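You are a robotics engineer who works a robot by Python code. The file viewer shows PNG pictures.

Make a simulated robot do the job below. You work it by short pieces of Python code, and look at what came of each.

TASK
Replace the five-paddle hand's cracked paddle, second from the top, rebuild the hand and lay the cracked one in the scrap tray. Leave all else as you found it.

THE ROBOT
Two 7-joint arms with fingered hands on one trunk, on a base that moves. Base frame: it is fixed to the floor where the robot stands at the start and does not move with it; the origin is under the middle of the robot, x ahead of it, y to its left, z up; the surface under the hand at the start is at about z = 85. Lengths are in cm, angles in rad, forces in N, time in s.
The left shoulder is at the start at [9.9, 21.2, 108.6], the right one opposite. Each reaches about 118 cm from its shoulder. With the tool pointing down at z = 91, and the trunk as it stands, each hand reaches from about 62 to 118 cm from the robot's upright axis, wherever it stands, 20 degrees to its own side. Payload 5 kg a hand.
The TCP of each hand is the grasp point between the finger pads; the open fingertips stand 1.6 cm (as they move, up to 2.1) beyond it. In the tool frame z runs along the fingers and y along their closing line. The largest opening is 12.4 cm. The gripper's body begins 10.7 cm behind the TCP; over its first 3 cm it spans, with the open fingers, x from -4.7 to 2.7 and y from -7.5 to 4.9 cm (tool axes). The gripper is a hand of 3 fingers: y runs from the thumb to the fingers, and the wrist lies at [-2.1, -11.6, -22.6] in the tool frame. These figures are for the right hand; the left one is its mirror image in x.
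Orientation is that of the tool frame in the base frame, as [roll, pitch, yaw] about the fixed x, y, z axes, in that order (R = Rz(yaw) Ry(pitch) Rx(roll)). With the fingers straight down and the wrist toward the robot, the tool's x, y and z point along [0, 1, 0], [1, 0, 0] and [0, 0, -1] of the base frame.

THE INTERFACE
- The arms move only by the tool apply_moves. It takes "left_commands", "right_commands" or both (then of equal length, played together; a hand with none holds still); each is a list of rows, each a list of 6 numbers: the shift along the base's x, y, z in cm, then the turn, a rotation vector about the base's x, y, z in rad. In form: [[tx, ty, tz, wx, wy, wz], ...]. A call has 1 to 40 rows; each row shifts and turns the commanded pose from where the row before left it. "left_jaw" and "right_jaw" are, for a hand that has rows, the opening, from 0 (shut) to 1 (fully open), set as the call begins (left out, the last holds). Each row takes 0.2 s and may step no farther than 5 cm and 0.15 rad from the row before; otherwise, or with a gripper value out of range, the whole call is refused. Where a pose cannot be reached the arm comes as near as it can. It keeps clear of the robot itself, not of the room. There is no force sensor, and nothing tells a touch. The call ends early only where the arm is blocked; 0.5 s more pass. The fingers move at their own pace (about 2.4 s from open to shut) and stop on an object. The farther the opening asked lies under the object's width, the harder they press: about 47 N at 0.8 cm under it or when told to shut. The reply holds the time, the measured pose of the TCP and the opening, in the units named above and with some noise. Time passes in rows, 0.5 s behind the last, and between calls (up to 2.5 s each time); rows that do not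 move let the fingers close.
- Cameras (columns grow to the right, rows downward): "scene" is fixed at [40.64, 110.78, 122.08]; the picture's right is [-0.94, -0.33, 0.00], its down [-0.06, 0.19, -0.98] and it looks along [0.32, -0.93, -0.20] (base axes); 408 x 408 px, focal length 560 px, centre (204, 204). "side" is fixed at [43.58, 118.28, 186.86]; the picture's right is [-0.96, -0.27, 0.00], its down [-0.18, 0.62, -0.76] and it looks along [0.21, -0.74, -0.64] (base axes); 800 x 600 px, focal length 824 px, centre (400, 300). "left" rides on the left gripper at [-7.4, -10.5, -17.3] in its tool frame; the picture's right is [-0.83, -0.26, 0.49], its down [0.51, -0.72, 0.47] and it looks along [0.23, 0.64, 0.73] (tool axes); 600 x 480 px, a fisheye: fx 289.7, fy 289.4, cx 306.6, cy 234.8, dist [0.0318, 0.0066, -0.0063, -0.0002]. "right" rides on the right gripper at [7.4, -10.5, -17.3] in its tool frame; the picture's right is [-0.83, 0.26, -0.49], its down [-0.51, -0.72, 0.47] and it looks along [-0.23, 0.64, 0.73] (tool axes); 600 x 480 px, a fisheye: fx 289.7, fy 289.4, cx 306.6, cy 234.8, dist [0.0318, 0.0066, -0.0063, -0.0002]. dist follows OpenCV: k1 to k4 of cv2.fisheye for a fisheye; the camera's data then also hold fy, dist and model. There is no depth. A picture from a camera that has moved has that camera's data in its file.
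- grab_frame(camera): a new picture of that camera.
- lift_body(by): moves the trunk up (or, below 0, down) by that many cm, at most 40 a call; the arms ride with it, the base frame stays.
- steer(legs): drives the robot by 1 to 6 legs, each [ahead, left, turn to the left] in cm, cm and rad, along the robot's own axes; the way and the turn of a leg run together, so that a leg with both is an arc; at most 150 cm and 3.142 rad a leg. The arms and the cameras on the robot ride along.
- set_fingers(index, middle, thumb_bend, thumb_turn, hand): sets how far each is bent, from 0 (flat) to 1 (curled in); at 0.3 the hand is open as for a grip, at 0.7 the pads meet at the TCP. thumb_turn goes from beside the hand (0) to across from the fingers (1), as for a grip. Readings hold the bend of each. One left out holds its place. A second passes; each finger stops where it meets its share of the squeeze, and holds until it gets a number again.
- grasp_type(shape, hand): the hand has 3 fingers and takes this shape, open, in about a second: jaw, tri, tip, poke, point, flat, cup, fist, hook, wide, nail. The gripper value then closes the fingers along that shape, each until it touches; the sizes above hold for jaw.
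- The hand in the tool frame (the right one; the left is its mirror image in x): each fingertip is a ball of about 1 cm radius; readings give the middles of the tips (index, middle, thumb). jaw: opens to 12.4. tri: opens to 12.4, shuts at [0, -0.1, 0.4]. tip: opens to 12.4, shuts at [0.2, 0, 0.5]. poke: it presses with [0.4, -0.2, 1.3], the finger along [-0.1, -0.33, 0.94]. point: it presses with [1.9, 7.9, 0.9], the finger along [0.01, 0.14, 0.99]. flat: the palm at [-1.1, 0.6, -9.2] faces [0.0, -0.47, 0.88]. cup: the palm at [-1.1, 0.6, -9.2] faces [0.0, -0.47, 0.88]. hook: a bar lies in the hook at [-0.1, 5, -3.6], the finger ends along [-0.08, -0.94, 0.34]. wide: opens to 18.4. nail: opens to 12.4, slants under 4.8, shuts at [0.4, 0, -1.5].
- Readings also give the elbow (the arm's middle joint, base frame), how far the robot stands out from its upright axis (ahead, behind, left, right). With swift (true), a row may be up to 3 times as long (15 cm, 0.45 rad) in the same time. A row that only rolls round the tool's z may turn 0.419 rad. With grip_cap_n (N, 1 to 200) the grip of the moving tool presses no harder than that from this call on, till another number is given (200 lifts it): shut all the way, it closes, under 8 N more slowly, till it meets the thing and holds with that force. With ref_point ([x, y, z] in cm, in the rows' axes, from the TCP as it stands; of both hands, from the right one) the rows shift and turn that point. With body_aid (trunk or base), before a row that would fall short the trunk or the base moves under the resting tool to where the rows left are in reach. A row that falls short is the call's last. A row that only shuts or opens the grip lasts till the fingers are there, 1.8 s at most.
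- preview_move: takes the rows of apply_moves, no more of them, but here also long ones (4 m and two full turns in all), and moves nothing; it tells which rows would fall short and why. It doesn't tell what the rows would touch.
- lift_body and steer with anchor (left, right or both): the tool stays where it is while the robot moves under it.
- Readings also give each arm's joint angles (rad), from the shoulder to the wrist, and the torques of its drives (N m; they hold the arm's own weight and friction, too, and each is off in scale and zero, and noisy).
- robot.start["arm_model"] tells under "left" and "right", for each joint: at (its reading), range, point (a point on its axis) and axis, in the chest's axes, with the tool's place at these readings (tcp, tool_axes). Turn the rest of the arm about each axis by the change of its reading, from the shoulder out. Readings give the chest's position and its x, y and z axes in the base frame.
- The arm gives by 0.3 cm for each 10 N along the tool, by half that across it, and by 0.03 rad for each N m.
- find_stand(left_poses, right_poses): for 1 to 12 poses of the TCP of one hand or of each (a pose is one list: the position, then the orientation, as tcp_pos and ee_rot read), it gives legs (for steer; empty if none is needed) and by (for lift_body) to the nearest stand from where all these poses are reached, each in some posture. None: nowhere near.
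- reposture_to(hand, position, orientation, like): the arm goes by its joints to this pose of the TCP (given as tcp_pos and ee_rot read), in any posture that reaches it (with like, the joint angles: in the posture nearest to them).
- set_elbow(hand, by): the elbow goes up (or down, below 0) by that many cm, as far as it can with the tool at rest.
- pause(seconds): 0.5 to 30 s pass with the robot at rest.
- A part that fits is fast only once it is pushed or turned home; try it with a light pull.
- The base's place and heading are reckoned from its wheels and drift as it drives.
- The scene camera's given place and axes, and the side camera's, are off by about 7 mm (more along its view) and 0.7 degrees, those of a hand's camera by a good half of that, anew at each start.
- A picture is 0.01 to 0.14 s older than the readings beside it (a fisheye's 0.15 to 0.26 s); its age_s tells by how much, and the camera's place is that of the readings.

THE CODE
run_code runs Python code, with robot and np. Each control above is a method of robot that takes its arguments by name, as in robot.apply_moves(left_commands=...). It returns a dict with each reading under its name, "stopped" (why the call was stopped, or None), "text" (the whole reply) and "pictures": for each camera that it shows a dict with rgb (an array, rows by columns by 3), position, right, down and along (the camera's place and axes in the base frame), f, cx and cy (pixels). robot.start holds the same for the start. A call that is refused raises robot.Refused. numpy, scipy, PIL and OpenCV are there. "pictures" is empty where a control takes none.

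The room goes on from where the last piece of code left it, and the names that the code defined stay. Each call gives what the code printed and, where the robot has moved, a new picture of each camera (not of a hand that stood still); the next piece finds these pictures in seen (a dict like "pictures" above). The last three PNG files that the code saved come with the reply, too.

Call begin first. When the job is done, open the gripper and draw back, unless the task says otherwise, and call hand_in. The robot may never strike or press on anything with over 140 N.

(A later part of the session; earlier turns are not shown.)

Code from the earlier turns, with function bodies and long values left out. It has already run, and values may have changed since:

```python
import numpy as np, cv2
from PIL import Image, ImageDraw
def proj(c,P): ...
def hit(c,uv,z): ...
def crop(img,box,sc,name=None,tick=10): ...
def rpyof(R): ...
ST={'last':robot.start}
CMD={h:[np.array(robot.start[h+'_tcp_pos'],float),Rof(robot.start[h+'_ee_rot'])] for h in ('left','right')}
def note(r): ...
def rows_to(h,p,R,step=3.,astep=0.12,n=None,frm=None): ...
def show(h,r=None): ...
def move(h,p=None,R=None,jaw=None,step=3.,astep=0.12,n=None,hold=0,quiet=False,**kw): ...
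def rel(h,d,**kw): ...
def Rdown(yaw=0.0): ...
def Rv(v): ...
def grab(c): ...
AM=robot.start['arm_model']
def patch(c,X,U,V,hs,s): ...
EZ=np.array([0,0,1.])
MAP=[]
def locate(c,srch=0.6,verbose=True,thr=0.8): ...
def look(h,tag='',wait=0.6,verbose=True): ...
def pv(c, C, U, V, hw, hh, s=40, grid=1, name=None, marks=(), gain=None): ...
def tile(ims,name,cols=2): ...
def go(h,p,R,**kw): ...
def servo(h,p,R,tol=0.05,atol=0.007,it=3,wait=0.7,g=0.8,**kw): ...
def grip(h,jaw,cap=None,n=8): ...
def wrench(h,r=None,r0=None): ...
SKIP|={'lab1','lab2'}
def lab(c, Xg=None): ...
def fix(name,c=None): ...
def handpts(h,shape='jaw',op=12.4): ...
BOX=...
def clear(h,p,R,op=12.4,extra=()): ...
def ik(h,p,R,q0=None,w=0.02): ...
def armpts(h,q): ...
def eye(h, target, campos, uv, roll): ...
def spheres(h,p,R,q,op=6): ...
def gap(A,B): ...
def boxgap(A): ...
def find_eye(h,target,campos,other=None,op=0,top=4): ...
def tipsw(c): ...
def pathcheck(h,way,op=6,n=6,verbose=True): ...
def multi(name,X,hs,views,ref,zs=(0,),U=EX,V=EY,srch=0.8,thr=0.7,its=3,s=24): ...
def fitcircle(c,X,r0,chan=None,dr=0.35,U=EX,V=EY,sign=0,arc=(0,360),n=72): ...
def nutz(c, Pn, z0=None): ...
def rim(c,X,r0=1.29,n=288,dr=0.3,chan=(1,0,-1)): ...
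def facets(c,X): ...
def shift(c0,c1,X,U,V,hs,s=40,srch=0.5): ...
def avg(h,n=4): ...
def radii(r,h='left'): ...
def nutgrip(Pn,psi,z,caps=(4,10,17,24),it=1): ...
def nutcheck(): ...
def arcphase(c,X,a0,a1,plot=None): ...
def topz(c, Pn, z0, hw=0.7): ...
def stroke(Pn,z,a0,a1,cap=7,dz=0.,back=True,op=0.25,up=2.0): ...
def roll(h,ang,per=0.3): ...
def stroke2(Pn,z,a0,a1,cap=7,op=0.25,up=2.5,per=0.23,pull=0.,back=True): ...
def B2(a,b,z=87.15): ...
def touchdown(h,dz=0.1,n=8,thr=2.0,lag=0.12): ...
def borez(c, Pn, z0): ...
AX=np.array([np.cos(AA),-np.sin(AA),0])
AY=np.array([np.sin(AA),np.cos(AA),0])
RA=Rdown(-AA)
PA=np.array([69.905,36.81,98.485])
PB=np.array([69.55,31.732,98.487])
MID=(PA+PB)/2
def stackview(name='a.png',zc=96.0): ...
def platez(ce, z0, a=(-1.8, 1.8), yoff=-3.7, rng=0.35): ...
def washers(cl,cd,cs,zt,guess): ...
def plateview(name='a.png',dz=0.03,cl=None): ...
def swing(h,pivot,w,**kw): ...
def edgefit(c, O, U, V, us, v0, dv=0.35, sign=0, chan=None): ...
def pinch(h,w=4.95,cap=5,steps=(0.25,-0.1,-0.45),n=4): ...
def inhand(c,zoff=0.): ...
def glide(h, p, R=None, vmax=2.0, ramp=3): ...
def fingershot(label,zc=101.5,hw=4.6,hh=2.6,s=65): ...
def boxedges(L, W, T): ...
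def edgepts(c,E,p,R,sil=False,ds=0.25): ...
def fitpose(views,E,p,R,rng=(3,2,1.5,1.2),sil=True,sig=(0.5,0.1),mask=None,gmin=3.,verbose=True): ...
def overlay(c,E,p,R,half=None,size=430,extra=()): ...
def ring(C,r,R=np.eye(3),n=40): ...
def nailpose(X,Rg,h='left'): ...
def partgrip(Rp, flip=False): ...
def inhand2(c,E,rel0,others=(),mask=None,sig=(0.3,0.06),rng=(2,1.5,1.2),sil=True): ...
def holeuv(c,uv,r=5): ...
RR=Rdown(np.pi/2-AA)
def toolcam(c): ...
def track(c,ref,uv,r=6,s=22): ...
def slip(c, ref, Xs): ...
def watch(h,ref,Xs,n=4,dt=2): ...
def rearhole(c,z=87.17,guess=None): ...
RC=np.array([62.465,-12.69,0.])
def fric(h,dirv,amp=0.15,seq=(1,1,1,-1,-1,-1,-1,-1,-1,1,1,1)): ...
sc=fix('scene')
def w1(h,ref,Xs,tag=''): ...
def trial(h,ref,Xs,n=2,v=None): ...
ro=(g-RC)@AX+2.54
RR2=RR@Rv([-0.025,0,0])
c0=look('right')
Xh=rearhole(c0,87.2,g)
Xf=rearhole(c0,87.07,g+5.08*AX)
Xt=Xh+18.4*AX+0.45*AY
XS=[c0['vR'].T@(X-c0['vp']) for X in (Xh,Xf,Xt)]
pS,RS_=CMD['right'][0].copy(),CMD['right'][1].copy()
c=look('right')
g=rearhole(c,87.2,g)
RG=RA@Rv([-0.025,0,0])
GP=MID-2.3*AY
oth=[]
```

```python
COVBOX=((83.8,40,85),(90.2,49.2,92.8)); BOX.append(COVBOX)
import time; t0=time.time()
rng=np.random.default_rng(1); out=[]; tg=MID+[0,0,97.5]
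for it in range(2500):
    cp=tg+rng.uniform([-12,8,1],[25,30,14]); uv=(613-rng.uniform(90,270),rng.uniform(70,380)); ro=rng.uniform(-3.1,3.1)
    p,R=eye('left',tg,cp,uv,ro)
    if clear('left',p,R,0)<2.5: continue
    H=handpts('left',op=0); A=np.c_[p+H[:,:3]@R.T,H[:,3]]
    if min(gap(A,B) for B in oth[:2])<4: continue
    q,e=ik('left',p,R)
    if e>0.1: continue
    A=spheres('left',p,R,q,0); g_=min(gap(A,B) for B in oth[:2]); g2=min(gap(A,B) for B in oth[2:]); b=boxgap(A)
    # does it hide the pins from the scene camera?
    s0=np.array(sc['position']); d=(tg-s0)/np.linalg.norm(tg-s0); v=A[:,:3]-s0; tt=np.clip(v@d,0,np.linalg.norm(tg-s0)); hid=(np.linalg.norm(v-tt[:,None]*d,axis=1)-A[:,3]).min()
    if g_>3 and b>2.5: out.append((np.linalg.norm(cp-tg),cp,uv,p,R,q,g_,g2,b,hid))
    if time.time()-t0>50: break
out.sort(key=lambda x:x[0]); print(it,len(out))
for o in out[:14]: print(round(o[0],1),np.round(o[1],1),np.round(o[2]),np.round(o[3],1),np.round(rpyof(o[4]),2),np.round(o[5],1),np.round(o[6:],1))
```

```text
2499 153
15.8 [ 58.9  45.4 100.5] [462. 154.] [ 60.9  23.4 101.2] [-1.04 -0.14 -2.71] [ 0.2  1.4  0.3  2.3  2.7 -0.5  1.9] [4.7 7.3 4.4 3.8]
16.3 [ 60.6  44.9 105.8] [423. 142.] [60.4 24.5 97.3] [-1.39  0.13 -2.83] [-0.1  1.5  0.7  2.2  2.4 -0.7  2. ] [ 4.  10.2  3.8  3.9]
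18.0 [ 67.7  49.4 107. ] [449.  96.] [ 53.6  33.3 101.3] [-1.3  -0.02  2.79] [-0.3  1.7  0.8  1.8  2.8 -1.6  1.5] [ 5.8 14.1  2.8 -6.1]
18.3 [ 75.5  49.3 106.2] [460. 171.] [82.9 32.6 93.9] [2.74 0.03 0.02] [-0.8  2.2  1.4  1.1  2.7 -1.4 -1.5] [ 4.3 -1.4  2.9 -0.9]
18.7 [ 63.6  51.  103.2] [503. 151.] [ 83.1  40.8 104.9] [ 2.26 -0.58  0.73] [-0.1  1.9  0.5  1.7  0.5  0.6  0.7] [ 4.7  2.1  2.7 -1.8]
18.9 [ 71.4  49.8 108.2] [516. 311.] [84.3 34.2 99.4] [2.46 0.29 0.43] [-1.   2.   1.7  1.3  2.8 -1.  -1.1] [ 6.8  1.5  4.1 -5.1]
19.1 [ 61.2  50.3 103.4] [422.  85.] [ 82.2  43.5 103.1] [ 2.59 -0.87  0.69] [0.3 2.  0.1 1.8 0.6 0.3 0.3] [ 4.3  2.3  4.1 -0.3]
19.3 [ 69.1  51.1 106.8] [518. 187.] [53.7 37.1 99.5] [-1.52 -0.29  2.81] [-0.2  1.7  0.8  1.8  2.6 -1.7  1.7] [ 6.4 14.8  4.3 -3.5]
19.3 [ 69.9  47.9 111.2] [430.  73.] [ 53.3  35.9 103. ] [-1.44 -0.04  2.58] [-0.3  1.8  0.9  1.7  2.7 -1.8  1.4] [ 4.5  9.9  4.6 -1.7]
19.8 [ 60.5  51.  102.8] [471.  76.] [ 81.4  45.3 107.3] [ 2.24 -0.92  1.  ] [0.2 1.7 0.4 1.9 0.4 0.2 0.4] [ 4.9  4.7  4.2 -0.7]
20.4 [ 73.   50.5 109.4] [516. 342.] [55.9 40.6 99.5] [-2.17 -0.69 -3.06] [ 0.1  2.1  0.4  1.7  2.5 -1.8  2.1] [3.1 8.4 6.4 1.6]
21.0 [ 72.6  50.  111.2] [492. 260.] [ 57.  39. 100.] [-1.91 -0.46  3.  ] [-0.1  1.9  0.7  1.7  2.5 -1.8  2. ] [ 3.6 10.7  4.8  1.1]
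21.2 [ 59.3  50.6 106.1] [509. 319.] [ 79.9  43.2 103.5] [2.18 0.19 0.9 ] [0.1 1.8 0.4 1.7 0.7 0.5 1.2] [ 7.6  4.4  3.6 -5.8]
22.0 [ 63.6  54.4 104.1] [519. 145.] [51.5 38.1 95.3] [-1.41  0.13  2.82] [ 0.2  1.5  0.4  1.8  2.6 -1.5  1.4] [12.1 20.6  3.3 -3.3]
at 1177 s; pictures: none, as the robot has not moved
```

```python
rg=np.array(AM['left']['range']); qn=np.array(ST['last']['left_joint angles']); print(qn)
sel=[o for o in out if np.minimum(o[5]-rg[:,0],rg[:,1]-o[5]).min()>0.2 and o[6]>5 and o[8]>3]
for i,o in enumerate(sel[:20]): print(i,round(o[0],1),np.round(o[1],1),np.round(o[2]),np.round(o[3],1),np.round(rpyof(o[4]),2),np.round(o[5],1),np.round(o[6:],1))
```

```text
[ 0.058  1.97   0.806  2.042  1.527 -1.093  0.766]
0 19.3 [ 69.1  51.1 106.8] [518. 187.] [53.7 37.1 99.5] [-1.52 -0.29  2.81] [-0.2  1.7  0.8  1.8  2.6 -1.7  1.7] [ 6.4 14.8  4.3 -3.5]
1 21.2 [ 59.3  50.6 106.1] [509. 319.] [ 79.9  43.2 103.5] [2.18 0.19 0.9 ] [0.1 1.8 0.4 1.7 0.7 0.5 1.2] [ 7.6  4.4  3.6 -5.8]
2 22.0 [ 63.6  54.4 104.1] [519. 145.] [51.5 38.1 95.3] [-1.41  0.13  2.82] [ 0.2  1.5  0.4  1.8  2.6 -1.5  1.4] [12.1 20.6  3.3 -3.3]
3 22.7 [ 60.1  51.8 108.2] [516. 166.] [ 81.1  44.9 106.7] [ 2.43 -0.55  0.8 ] [-0.4  1.7  1.1  1.7  2.6 -0.4 -1.5] [7.6 4.6 8.7 2.2]
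4 22.8 [ 62.4  50.8 111.4] [347.  96.] [ 55.3  32.3 101.6] [-1.38  0.47  2.95] [ 0.4  1.5  0.3  1.9  2.6 -1.3  1.3] [ 5.2 15.1  4.4 -2. ]
5 23.8 [ 66.7  54.3 109.9] [498.  94.] [ 86.1  45.1 104.4] [ 2.7  -0.58  0.5 ] [-0.5  1.9  1.2  1.5  2.5 -0.7 -1.6] [9.  5.8 9.2 3.5]
6 23.9 [ 58.9  54.6 103.9] [499. 248.] [54.6 35.  94.5] [-1.5  -0.03 -2.96] [-0.2  1.3  0.8  2.1  2.3 -1.2  2. ] [ 8.4 20.1  3.3  0.8]
7 24.0 [ 67.6  55.4 108.5] [484. 163.] [54.9 42.4 96. ] [-1.6   0.2   2.65] [-0.1  1.7  0.7  1.7  2.6 -1.6  1.1] [11.4 17.9  3.3 -5.9]
8 24.4 [ 61.5  53.8 109.6] [445.  71.] [51.  41.2 94.8] [-1.68  0.48  2.49] [-0.1  1.6  0.7  1.8  2.5 -1.6  0.9] [ 9.1 18.8  4.3 -6.2]
9 24.8 [ 66.7  55.7 109.6] [494.  97.] [51.8 45.1 97.2] [-1.58  0.22  2.46] [-0.1  1.7  0.6  1.6  2.6 -1.8  1. ] [12.4 18.   4.8 -5.9]
10 25.1 [ 62.4  56.4 106.7] [492. 210.] [ 79.9  42.9 106.9] [ 2.29 -0.47  0.53] [0.1 2.  0.3 1.5 0.5 0.9 0.8] [7.2 4.1 7.7 0.1]
11 25.1 [ 65.8  56.2 109.1] [442. 115.] [53.6 41.8 97.6] [-1.49  0.37  2.62] [-0.1  1.7  0.7  1.7  2.7 -1.6  1. ] [11.8 18.9  3.8 -5.8]
12 25.6 [ 62.8  54.9 111.1] [420.  89.] [51.9 39.6 99.4] [-1.5   0.4   2.69] [ 0.   1.6  0.6  1.8  2.6 -1.6  1.1] [10.  18.4  6.1 -5.8]
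13 25.7 [ 72.3  58.9 104.4] [505. 176.] [ 84.1  40.5 107.6] [ 2.16 -0.56  0.25] [-0.4  2.2  0.6  1.2  0.6  1.4  0.7] [7.6 3.2 7.  0.7]
14 25.8 [ 63.7  57.7 106.4] [481.  91.] [ 83.6  50.1 100.5] [ 2.6  -0.4   0.68] [-0.5  1.8  1.2  1.5  2.6 -0.7 -1.5] [13.4  9.7  6.  -2. ]
15 26.0 [74.7 59.7 98.5] [356.  98.] [ 80.6  40.8 108.1] [ 0.91 -1.46  1.49] [-0.4  2.   0.7  1.4  0.4  1.3 -0.2] [ 6.   2.4  5.7 -2.8]
16 26.4 [ 58.   54.  110.6] [489. 301.] [57.6 42.1 91.9] [-1.99  0.32 -3.04] [-0.1  1.3  0.9  2.1  1.8 -1.3  1.9] [ 9.1 20.7  3.3  4.6]
17 26.4 [ 69.2  59.5 105.2] [456. 356.] [58.3 42.4 96.5] [-1.8  -0.54 -2.95] [-0.1  1.7  0.7  1.7  2.5 -1.7  2.2] [ 9.5 19.6  5.1 -4.2]
18 26.5 [ 74.3  58.2 107.9] [476. 174.] [ 84.8  39.  104.8] [ 2.46 -0.44  0.04] [-0.3  2.3  0.5  1.1  0.5  1.5  0.9] [6.4 2.1 9.  6. ]
19 26.6 [ 59.3  56.3 108.1] [491. 337.] [55.1 39.9 93.9] [-1.86 -0.15 -2.79] [-0.3  1.4  1.1  2.1  2.1 -1.4  2.3] [ 8.5 21.8  5.2  1.2]
at 1177 s; pictures: none, as the robot has not moved
```

```python
EYE_L=(sel[5][3].copy(),sel[5][4].copy())
way=[(np.array([80,45,106.]),Rdown(-0.8)),EYE_L]
pathcheck('left',way,op=6)
for p,R in way: move('left',p,R)
eL=look('left',wait=0.8)
way=[(np.array([64,0,104.]),Rdown(1.0)),(np.array([68,22,104.]),Rdown(0.2)),(GP+[0,0,102],RG)]
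pathcheck('right',way,op=6)
rows=[];frm=CMD['right']
for p,R in way:
    rows+=rows_to('right',p,R,4.5,0.14,frm=frm); frm=[np.array(p,float),R]
print(robot.preview_move(right_commands=[[float(x) for x in q] for q in rows])['text'])
Image.fromarray(eL['rgb']).resize((1200,960),Image.BICUBIC).save('a.png')
```

```text
leg box 4.4 other 28.3 ik 0.00 [-0.26  2.05  1.03  1.41  2.2  -1.14 -0.6 ]
  leg box 6.7 other 28.3 ik 0.00 [-0.56  1.88  1.29  1.49  2.5  -0.74 -1.55]
left t 1178.7 pos [ 80.2   44.7  105.93] rpy [3.141, -0.002, 0.776] open 5.77 err [ 0.2  -0.3  -0.07] [ 0.001 -0.002  0.005]
left t 1180.7 pos [ 86.33  45.13 104.29] rpy [2.694, -0.578, 0.52] open 5.78 err [ 0.28  0.02 -0.07] [-0.004 -0.004  0.013]
loc left 13 res 0.08 tcp [ 86.313  45.116 104.305] vis-read [-0.02 -0.01  0.04] [-0.001  0.001  0.   ]
  leg box 6.1 other 28.3 ik 0.00 [ 2.34  0.76 -1.32  2.06  1.61 -1.22  0.35]
  leg box 5.3 other 16.3 ik 0.00 [ 2.48  0.19 -1.48  1.78  1.23 -1.54  1.4 ]
  leg box 2.1 other 8.5 ik 0.00 [ 2.49 -0.08 -1.54  1.51  1.19 -1.65  1.63]
every row is in reach
right fingertips at the last pose, as now bent (base frame): [[73.6, 33.1, 101.5], [73.4, 30.7, 101.5], [65.7, 32.4, 101.4]]
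at 1182 s; pictures: scene, left, side, a.png
```

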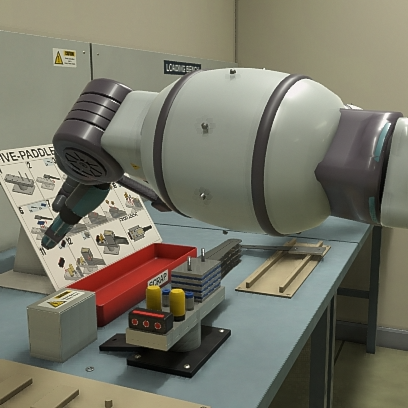

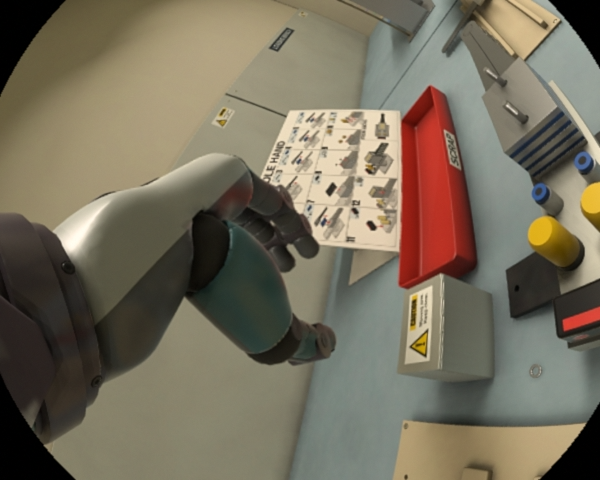

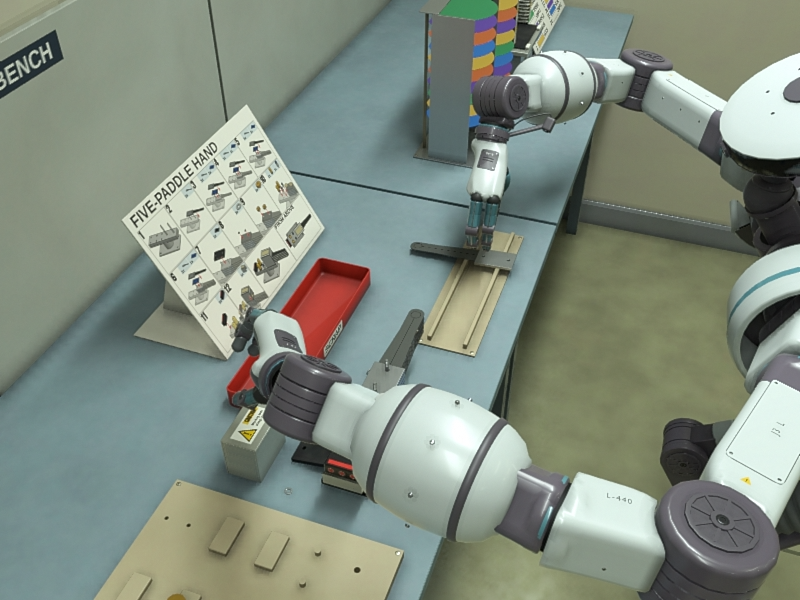

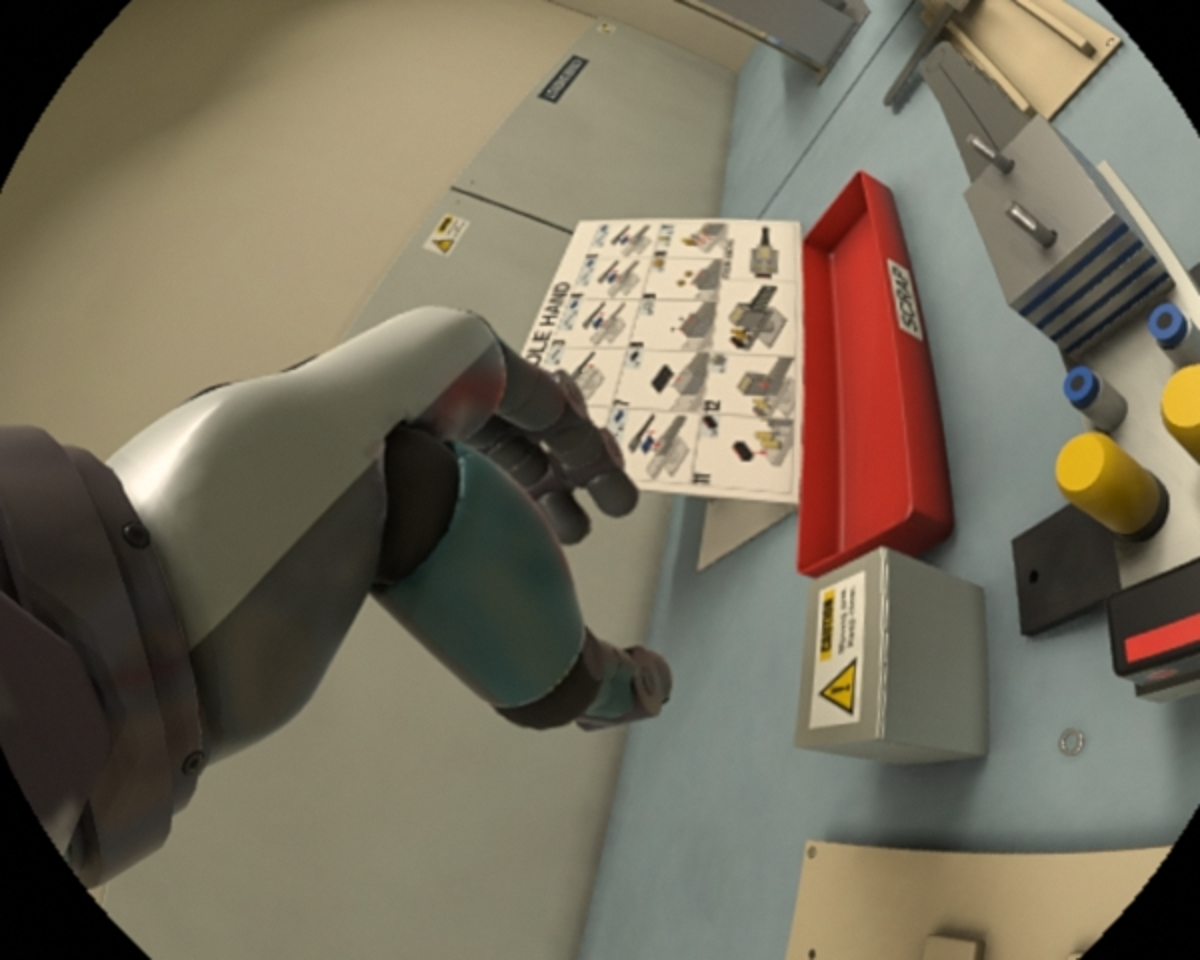

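```python
for p,R in way: go('right',p,R,quiet=True)
show('right')
c=servo('right',GP+[0,0,100.8],RG,it=2)
cTop=c
Image.fromarray(c['rgb']).resize((1200,960),Image.BICUBIC).save('a.png')
print([(f['name']) for f in MAP if f['name'] not in SKIP and patch(c,f['X'],f['U'],f['V'],f['hs'],f['s'])[1]])
```

```text
right t 1187.1 pos [ 69.46  31.85 102.22] rpy [3.111, 0.0, 1.497] open 5.72 err [-0.05 -0.06  0.16] [ 0.003 -0.002 -0.003]
 servo right n 11 err [-0.1    0.053  0.008] [-0.002 -0.007 -0.003] read-vis [-0.04  0.06  0.04]
 servo right n 11 err [ 0.012 -0.002 -0.008] [-0.002 -0.007 -0.003] read-vis [-0.07  0.04 -0.  ]
 servo right n 11 err [ 0.015  0.004 -0.004] [-0.002 -0.007 -0.003] read-vis [-0.07  0.03  0.  ]
['sh5_4', 'sh5_11', 'sh5_19', 'sh5_26', 'sh13_4', 'sh13_11', 'sh13_19', 'sh13_26', 'sh21_11', 'sh21_19', 'sh21_26', 'sh29_19', 'sh29_26', 'sh37_19', 'sh37_26', 'pb4', 'pb5', 'bs0', 'bs1', 'rk0', 'rk1', 'cov', 'scrap0', 'scrap1', 'pb4b', 'pb5b', 'pb6b', 'rk2', 'rk3', 'rk1c', 'rk3c', 'rk4', 'rk5', 'bs1c']
at 1191 s; pictures: scene, right, side, a.png
```

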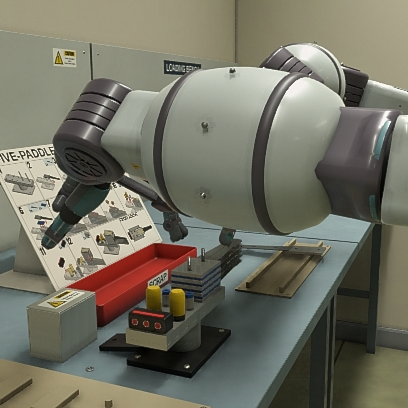

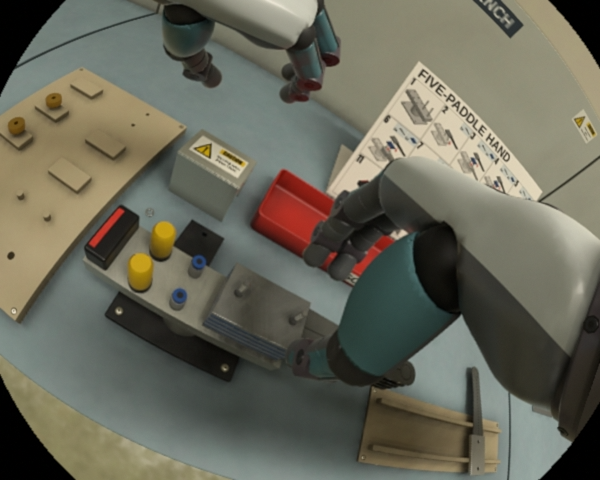

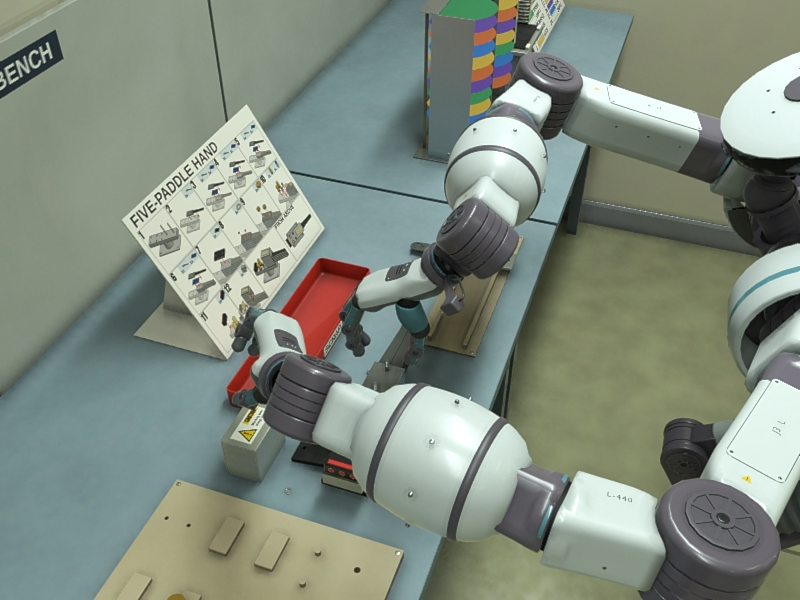

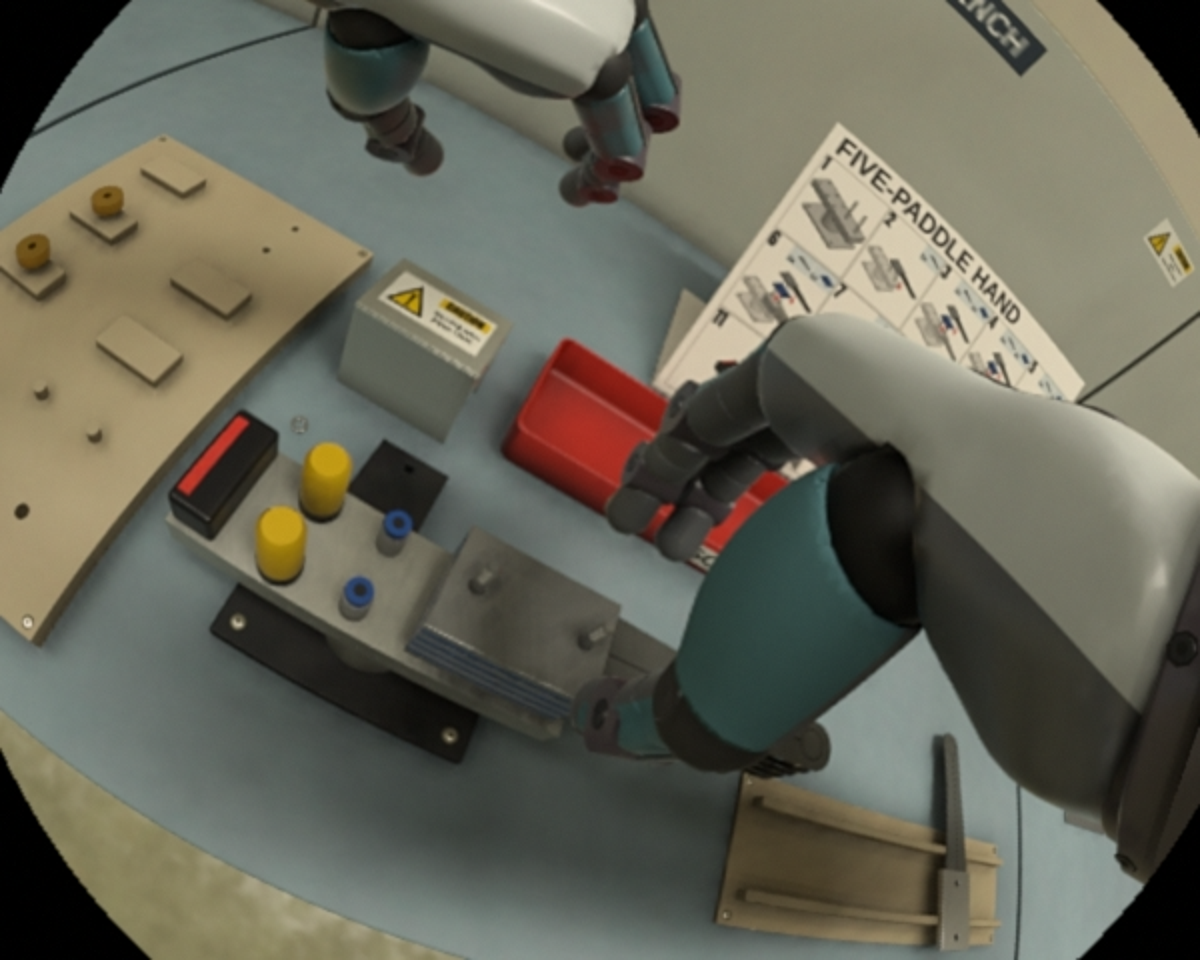

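```python
def hold(h,cap=6,asked=3.5,w=4.95):
    pinch(h,w=w,steps=(0.25,-0.15,-0.5),cap=4); grip(h,asked/12.4,cap,n=5)
def eyeview(zc=96.5,hh=3.2,ce=None):
    ce=ce or eL
    e=dict(ce,rgb=grab(ce['h'])['rgb']); e.pop('g',None); e=locate(e,verbose=False)
    return e,pv(e,MID+3.715*AY+[0,0,zc],-AX,EZ,4,hh,s=60,grid=1,gain=0.7)
def gam(c,g=0.7): return np.clip(255*(c['rgb']/255.)**g,0,255).astype(np.uint8)
c=servo('right',GP+[0,0,96.56],RG,it=2,step=1.0)
cA0=c
hold('right'); c0=look('right'); e0,i0=eyeview()
rel('right',[0,0,1.0],n=5,quiet=True); c=look('right'); e1,i1=eyeview()
sc=fix('scene')
tile([i0,i1,crop(gam(c0),(220,210,380,370),3,tick=0),crop(gam(c),(220,210,380,370),3,tick=0),crop(gam(sc),(160,235,240,315),6,tick=0)],'a.png',2)
```

```text
servo right n 13 err [0.065 0.021 0.024] [-0.002 -0.007 -0.003] read-vis [-0.01  0.    0.04]
 servo right n 13 err [-0.013 -0.05  -0.019] [ 0.    -0.     0.002] read-vis [0.04 0.04 0.05]
 servo right n 13 err [ 0.034  0.066 -0.034] [ 0.001 -0.001  0.002] read-vis [-0.08 -0.07 -0.03]
pinch 4.64 [[1.2, 3.26, 0.48], [-1.23, 3.31, 0.45], [-0.02, -3.38, 0.25]] [69.51, 31.97, 96.51]
grip right open 4.7 tips [[1.21, 3.15, 0.51], [-1.18, 3.37, 0.43], [-0.02, -3.38, 0.25]] bend [0.55, 0.55, 0.55, 1.0] pos [69.51, 31.97, 96.49]
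loc right 13 res 0.07 tcp [69.602 32.05  96.516] vis-read [0.08 0.08 0.03] [-0.003 -0.003  0.001]
loc right 13 res 0.08 tcp [69.561 32.003 97.463] vis-read [ 0.03 -0.08  0.11] [-0.003 -0.004  0.001]
at 1203 s; pictures: scene, right, side, a.png
```

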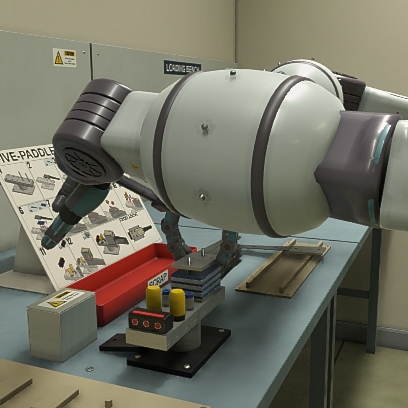

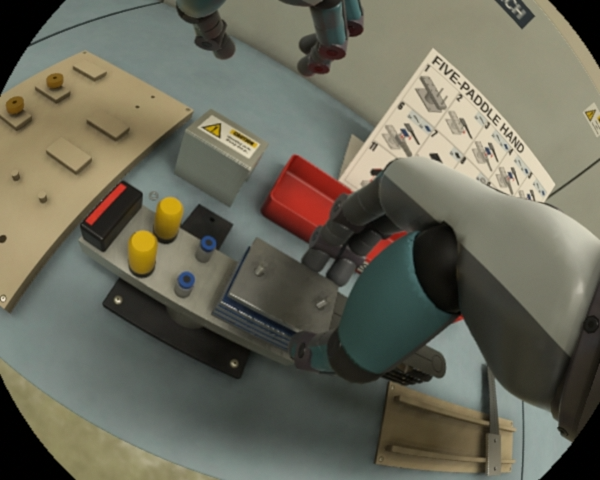

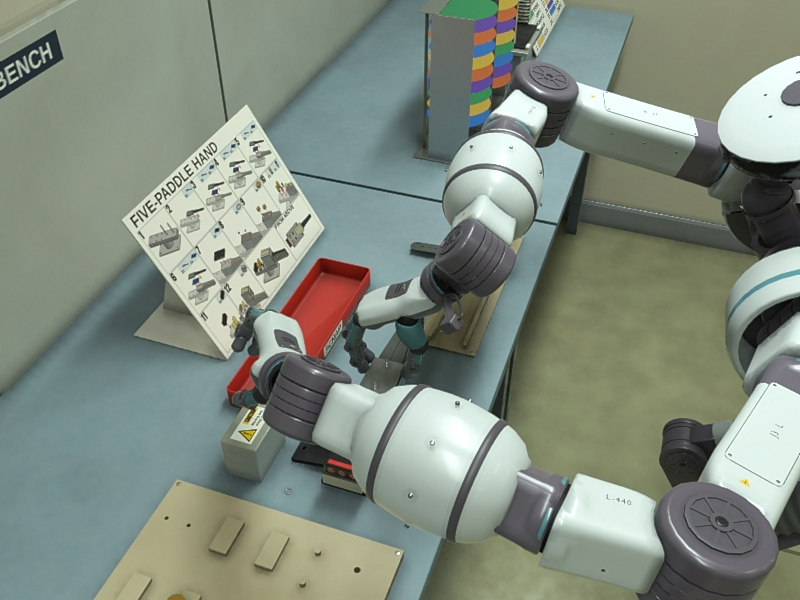

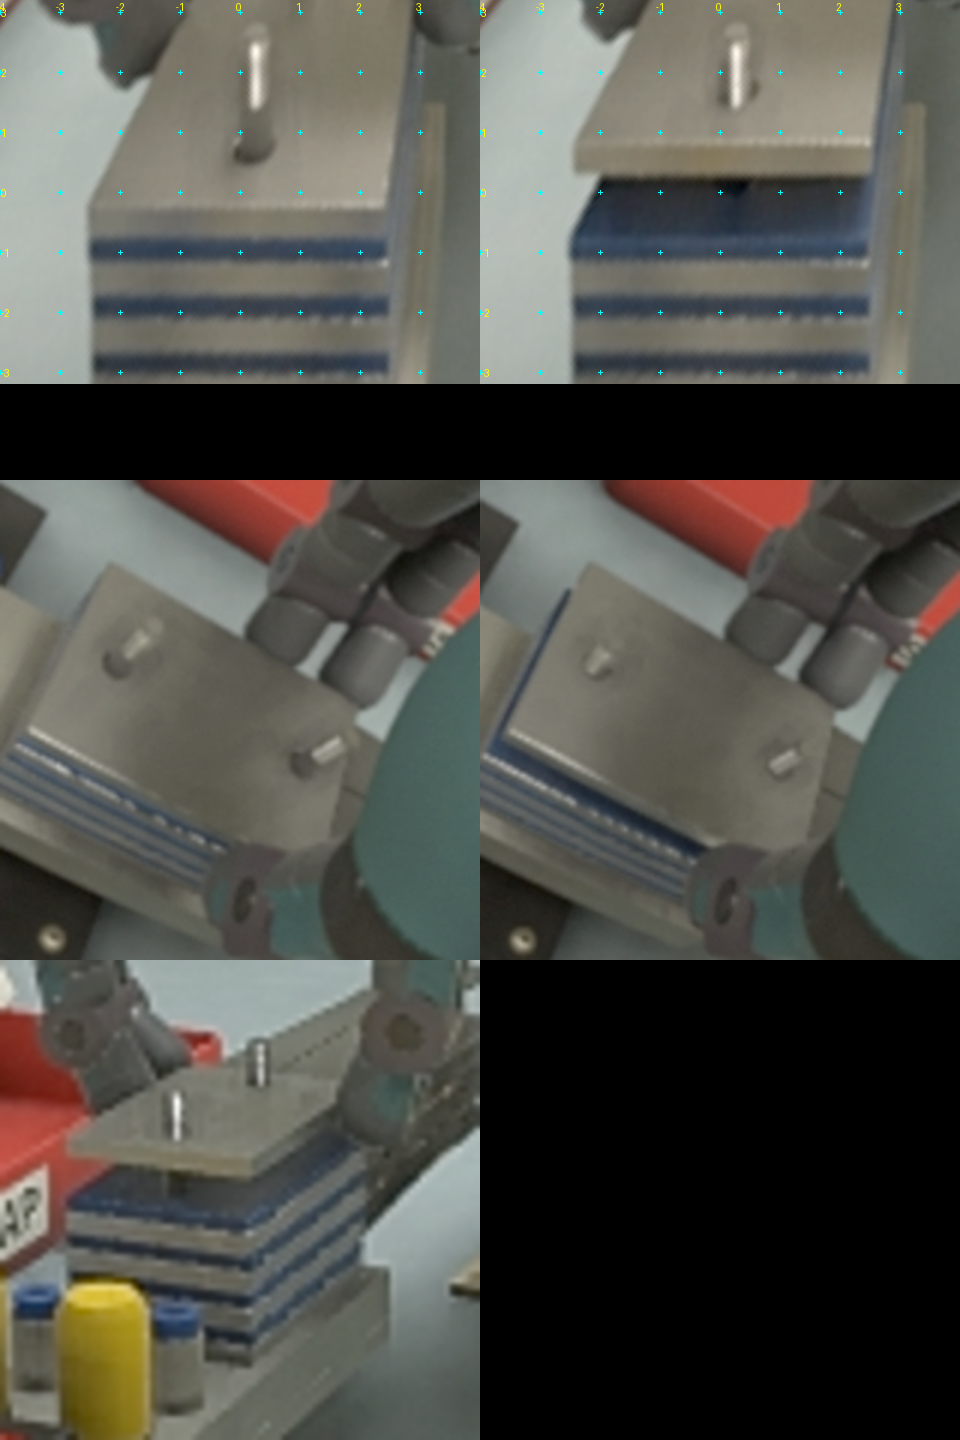

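```python
rel('right',[0,0,1.3],n=6,quiet=True); c1=look('right')
rel('right',[0,0,0.9],n=4,quiet=True); c2=look('right'); e2,i2=eyeview(98.5)
# holes of the held paddle, in the tool frame
def toolholes(c,guess):
    t=toolcam(c); out=[]
    for X in guess:
        uv=holeuv(c,proj(t,X),5); out.append(hit(t,uv,X[2]))
    return np.array(out)
HG=np.array([c0['vR'].T@(np.r_[P_[:2],96.38]-c0['vp']) for P_ in (PA,PB)]); print(HG)
print(toolholes(c2,HG))
tile([i2,crop(gam(c1),(220,210,380,370),3,tick=0),crop(gam(c2),(220,210,380,370),3,tick=0),crop(gam(fix('scene')),(160,225,240,305),6,tick=0)],'a.png',2)
```

```text
loc right 12 res 0.08 tcp [69.535 32.015 98.828] vis-read [ 0.   -0.01 -0.  ] [-0.003 -0.003  0.001]
loc right 12 res 0.07 tcp [69.589 32.038 99.718] vis-read [0.06 0.12 0.03] [-0.002 -0.003  0.001]
[[ 4.769 -0.018  0.139]
 [-0.321 -0.034  0.135]]
[[ 4.725 -0.032  0.139]
 [-0.368 -0.044  0.135]]
at 1207 s; pictures: scene, right, side, a.png
```

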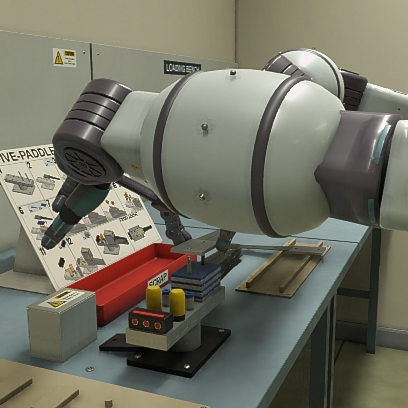

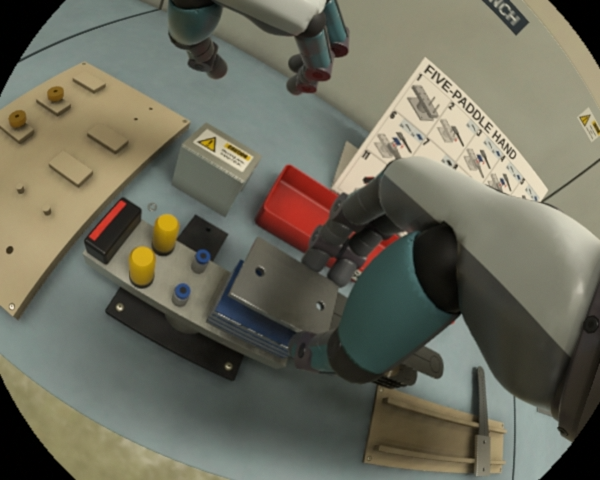

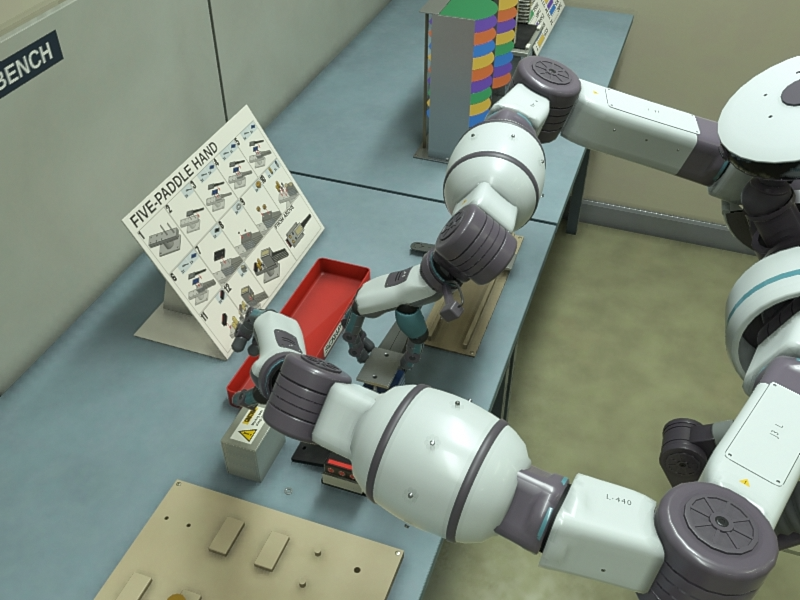

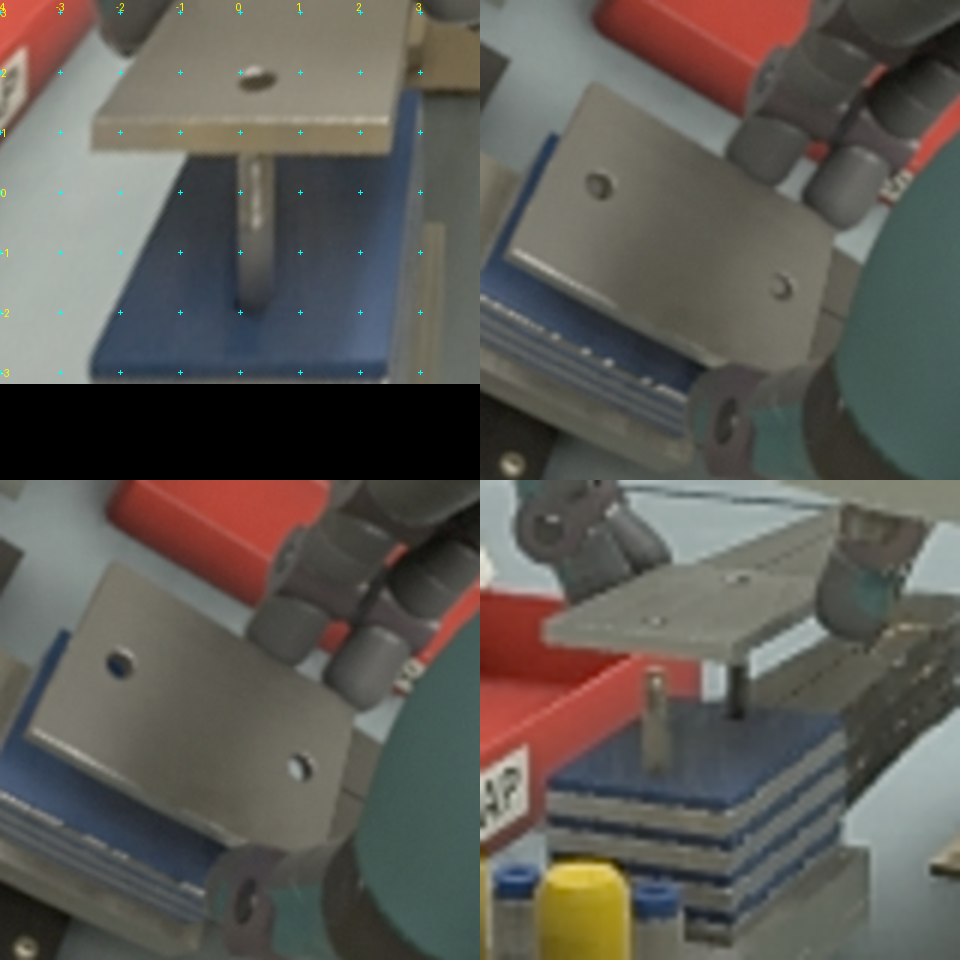

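```python
TEACH=dict(c1=c1,c2=c2,c0=c0,e2=e2,HG=HG)
XS=[HG[0],HG[1],np.array([-13.55,0,0.3])]; ref=c2
RK5=RC+14*AY
glide('right',GP+[0,0,100.8]); 
glide('right',[64.5,9,100],Rdown(0.85)@Rv([-0.025,0,0])); w1('right',ref,XS,'mid')
glide('right',RK5+[0,0,89.0],RR2)
c=look('right'); print(slip(c,ref,XS)); print(toolholes(c,HG))
Image.fromarray(c['rgb']).resize((1200,960),Image.BICUBIC).save('a.png')
```

```text
mid 1211.6 4.69 [[1.24, 3.15, 0.39], [-1.35, 3.31, 0.39], [0.0, -3.37, 0.29]] [0.56, 0.55, 0.55, 1.0] [(-0.064, 0.28), (-0.001, 0.13), (0.015, -0.72)]
loc right 3 res 0.06 tcp [63.416  1.278 89.02 ] vis-read [ 0.04 -0.01 -0.  ] [ 0. -0. -0.]
[(0.88, -2.823, 8.5), (0.43, -0.041, 13.96), (0.9, 1.927, -8.6)]
[[ 4.804 -0.54   0.139]
 [-0.857 -0.115  0.135]]
at 1215 s; pictures: scene, right, side, a.png
```

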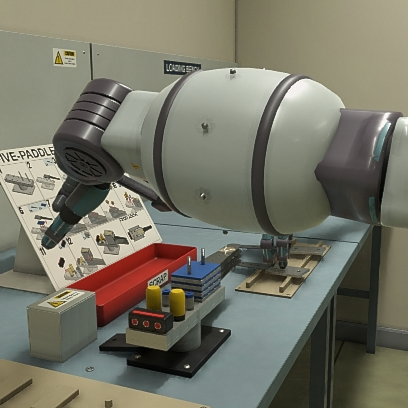

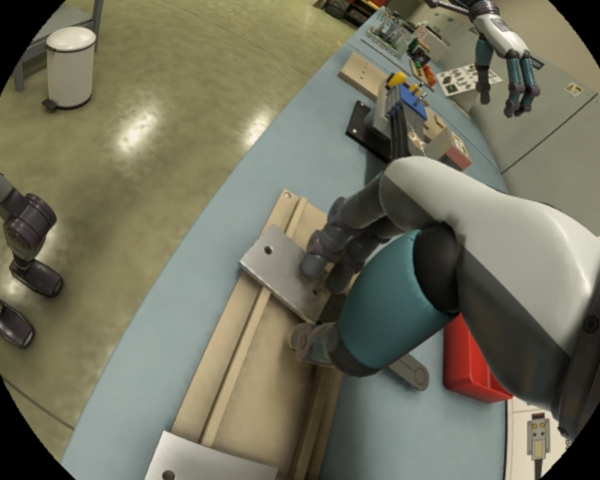

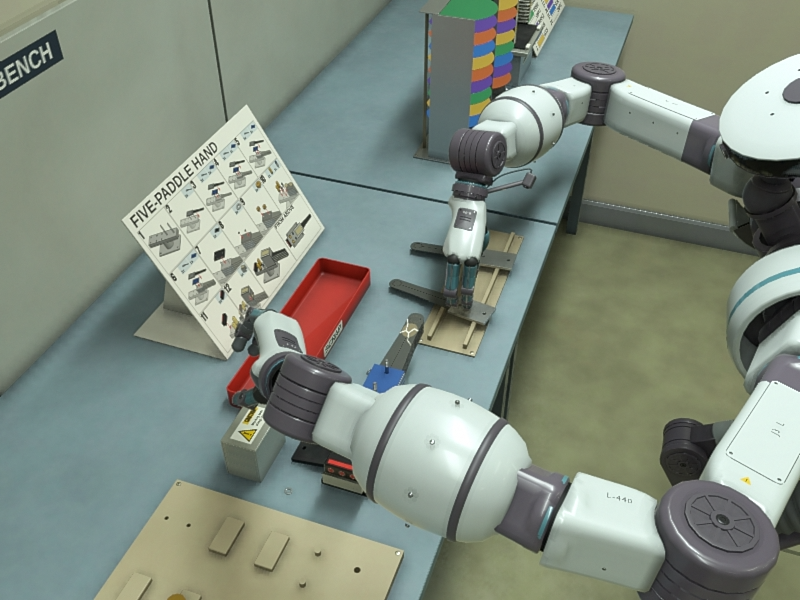

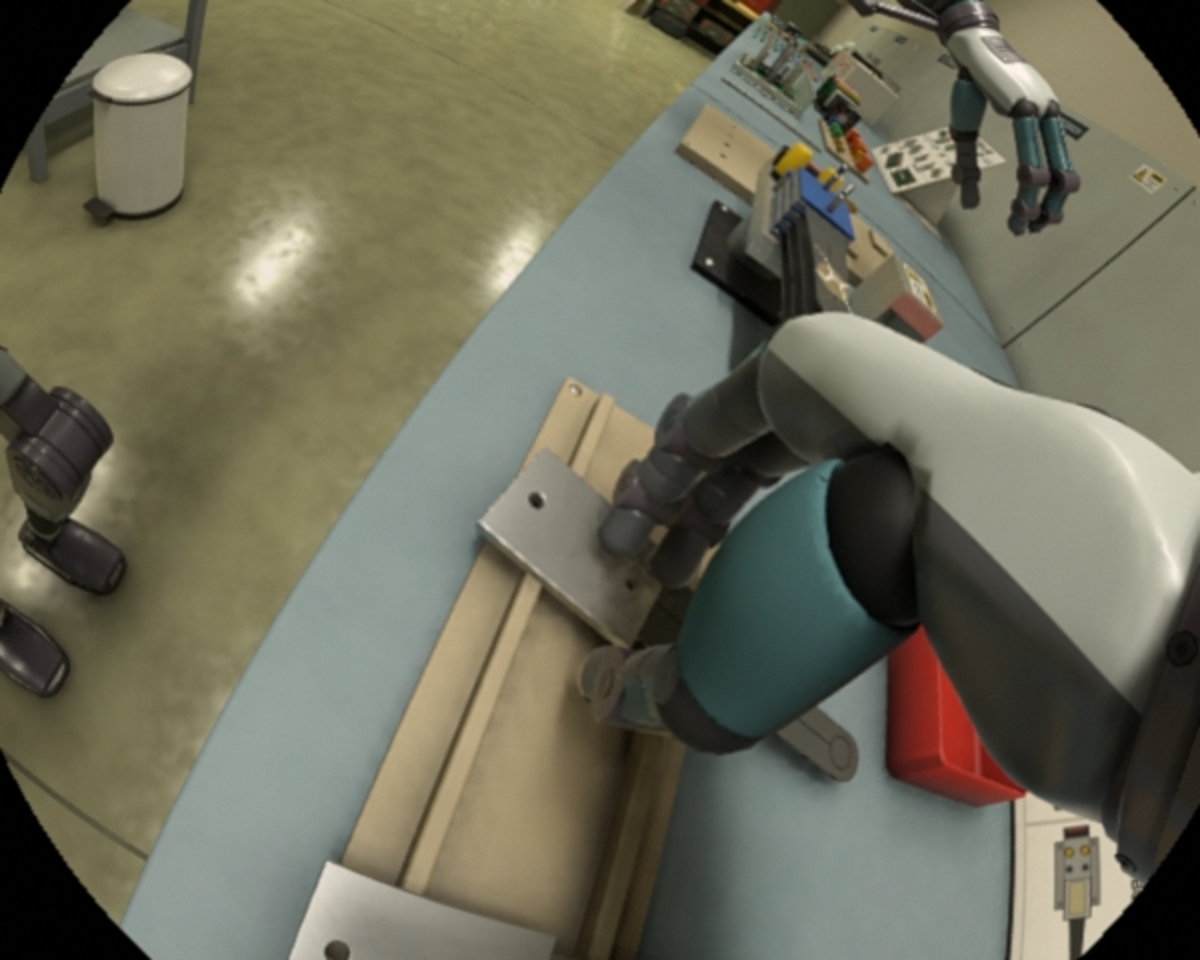

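```python
r=ST['last']; print(r['right_opening'],r['right_fingertips'],r['right_bend'],r['right_joint angles'],r['chest position'])
rel('right',[0,0,2.5],quiet=True,n=3); grip('right',6.0/12.4,200,n=4)
c=look('right'); rel('right',3*AX+[0,0,1],quiet=True,n=3); c2=look('right')
uvs=[(268,250)]
Image.fromarray(c['rgb']).resize((1200,960),Image.BICUBIC).save('a.png')
tile([pv(k,RK5+[0,0,87.15]+4*AX+2*AY,AX,AY,14,6,s=36) for k in (c,c2)],'b.png',1)
```

```text
3.45 [[1.21, 2.7, 0.41], [-1.25, 2.74, 0.48], [0.06, -2.86, 0.43]] [0.59, 0.59, 0.59, 1.0] [2.124, 0.754, -1.407, 1.998, 1.758, -1.047, -0.302] [8.26, 0.03, 109.58]
grip right open 5.75 tips [[1.19, 3.96, 0.46], [-1.16, 3.89, 0.53], [0.07, -4.07, 0.37]] bend [0.51, 0.51, 0.52, 1.0] pos [63.46, 1.26, 91.52]
loc right 3 res 0.08 tcp [63.484  1.291 91.524] vis-read [0.02 0.03 0.  ] [-0.001  0.     0.001]
loc right 4 res 0.21 tcp [66.497  1.052 92.47 ] vis-read [ 0.03 -0.07 -0.11] [-0.002 -0.    -0.   ]
at 1220 s; pictures: scene, right, side, a.png, b.png
```

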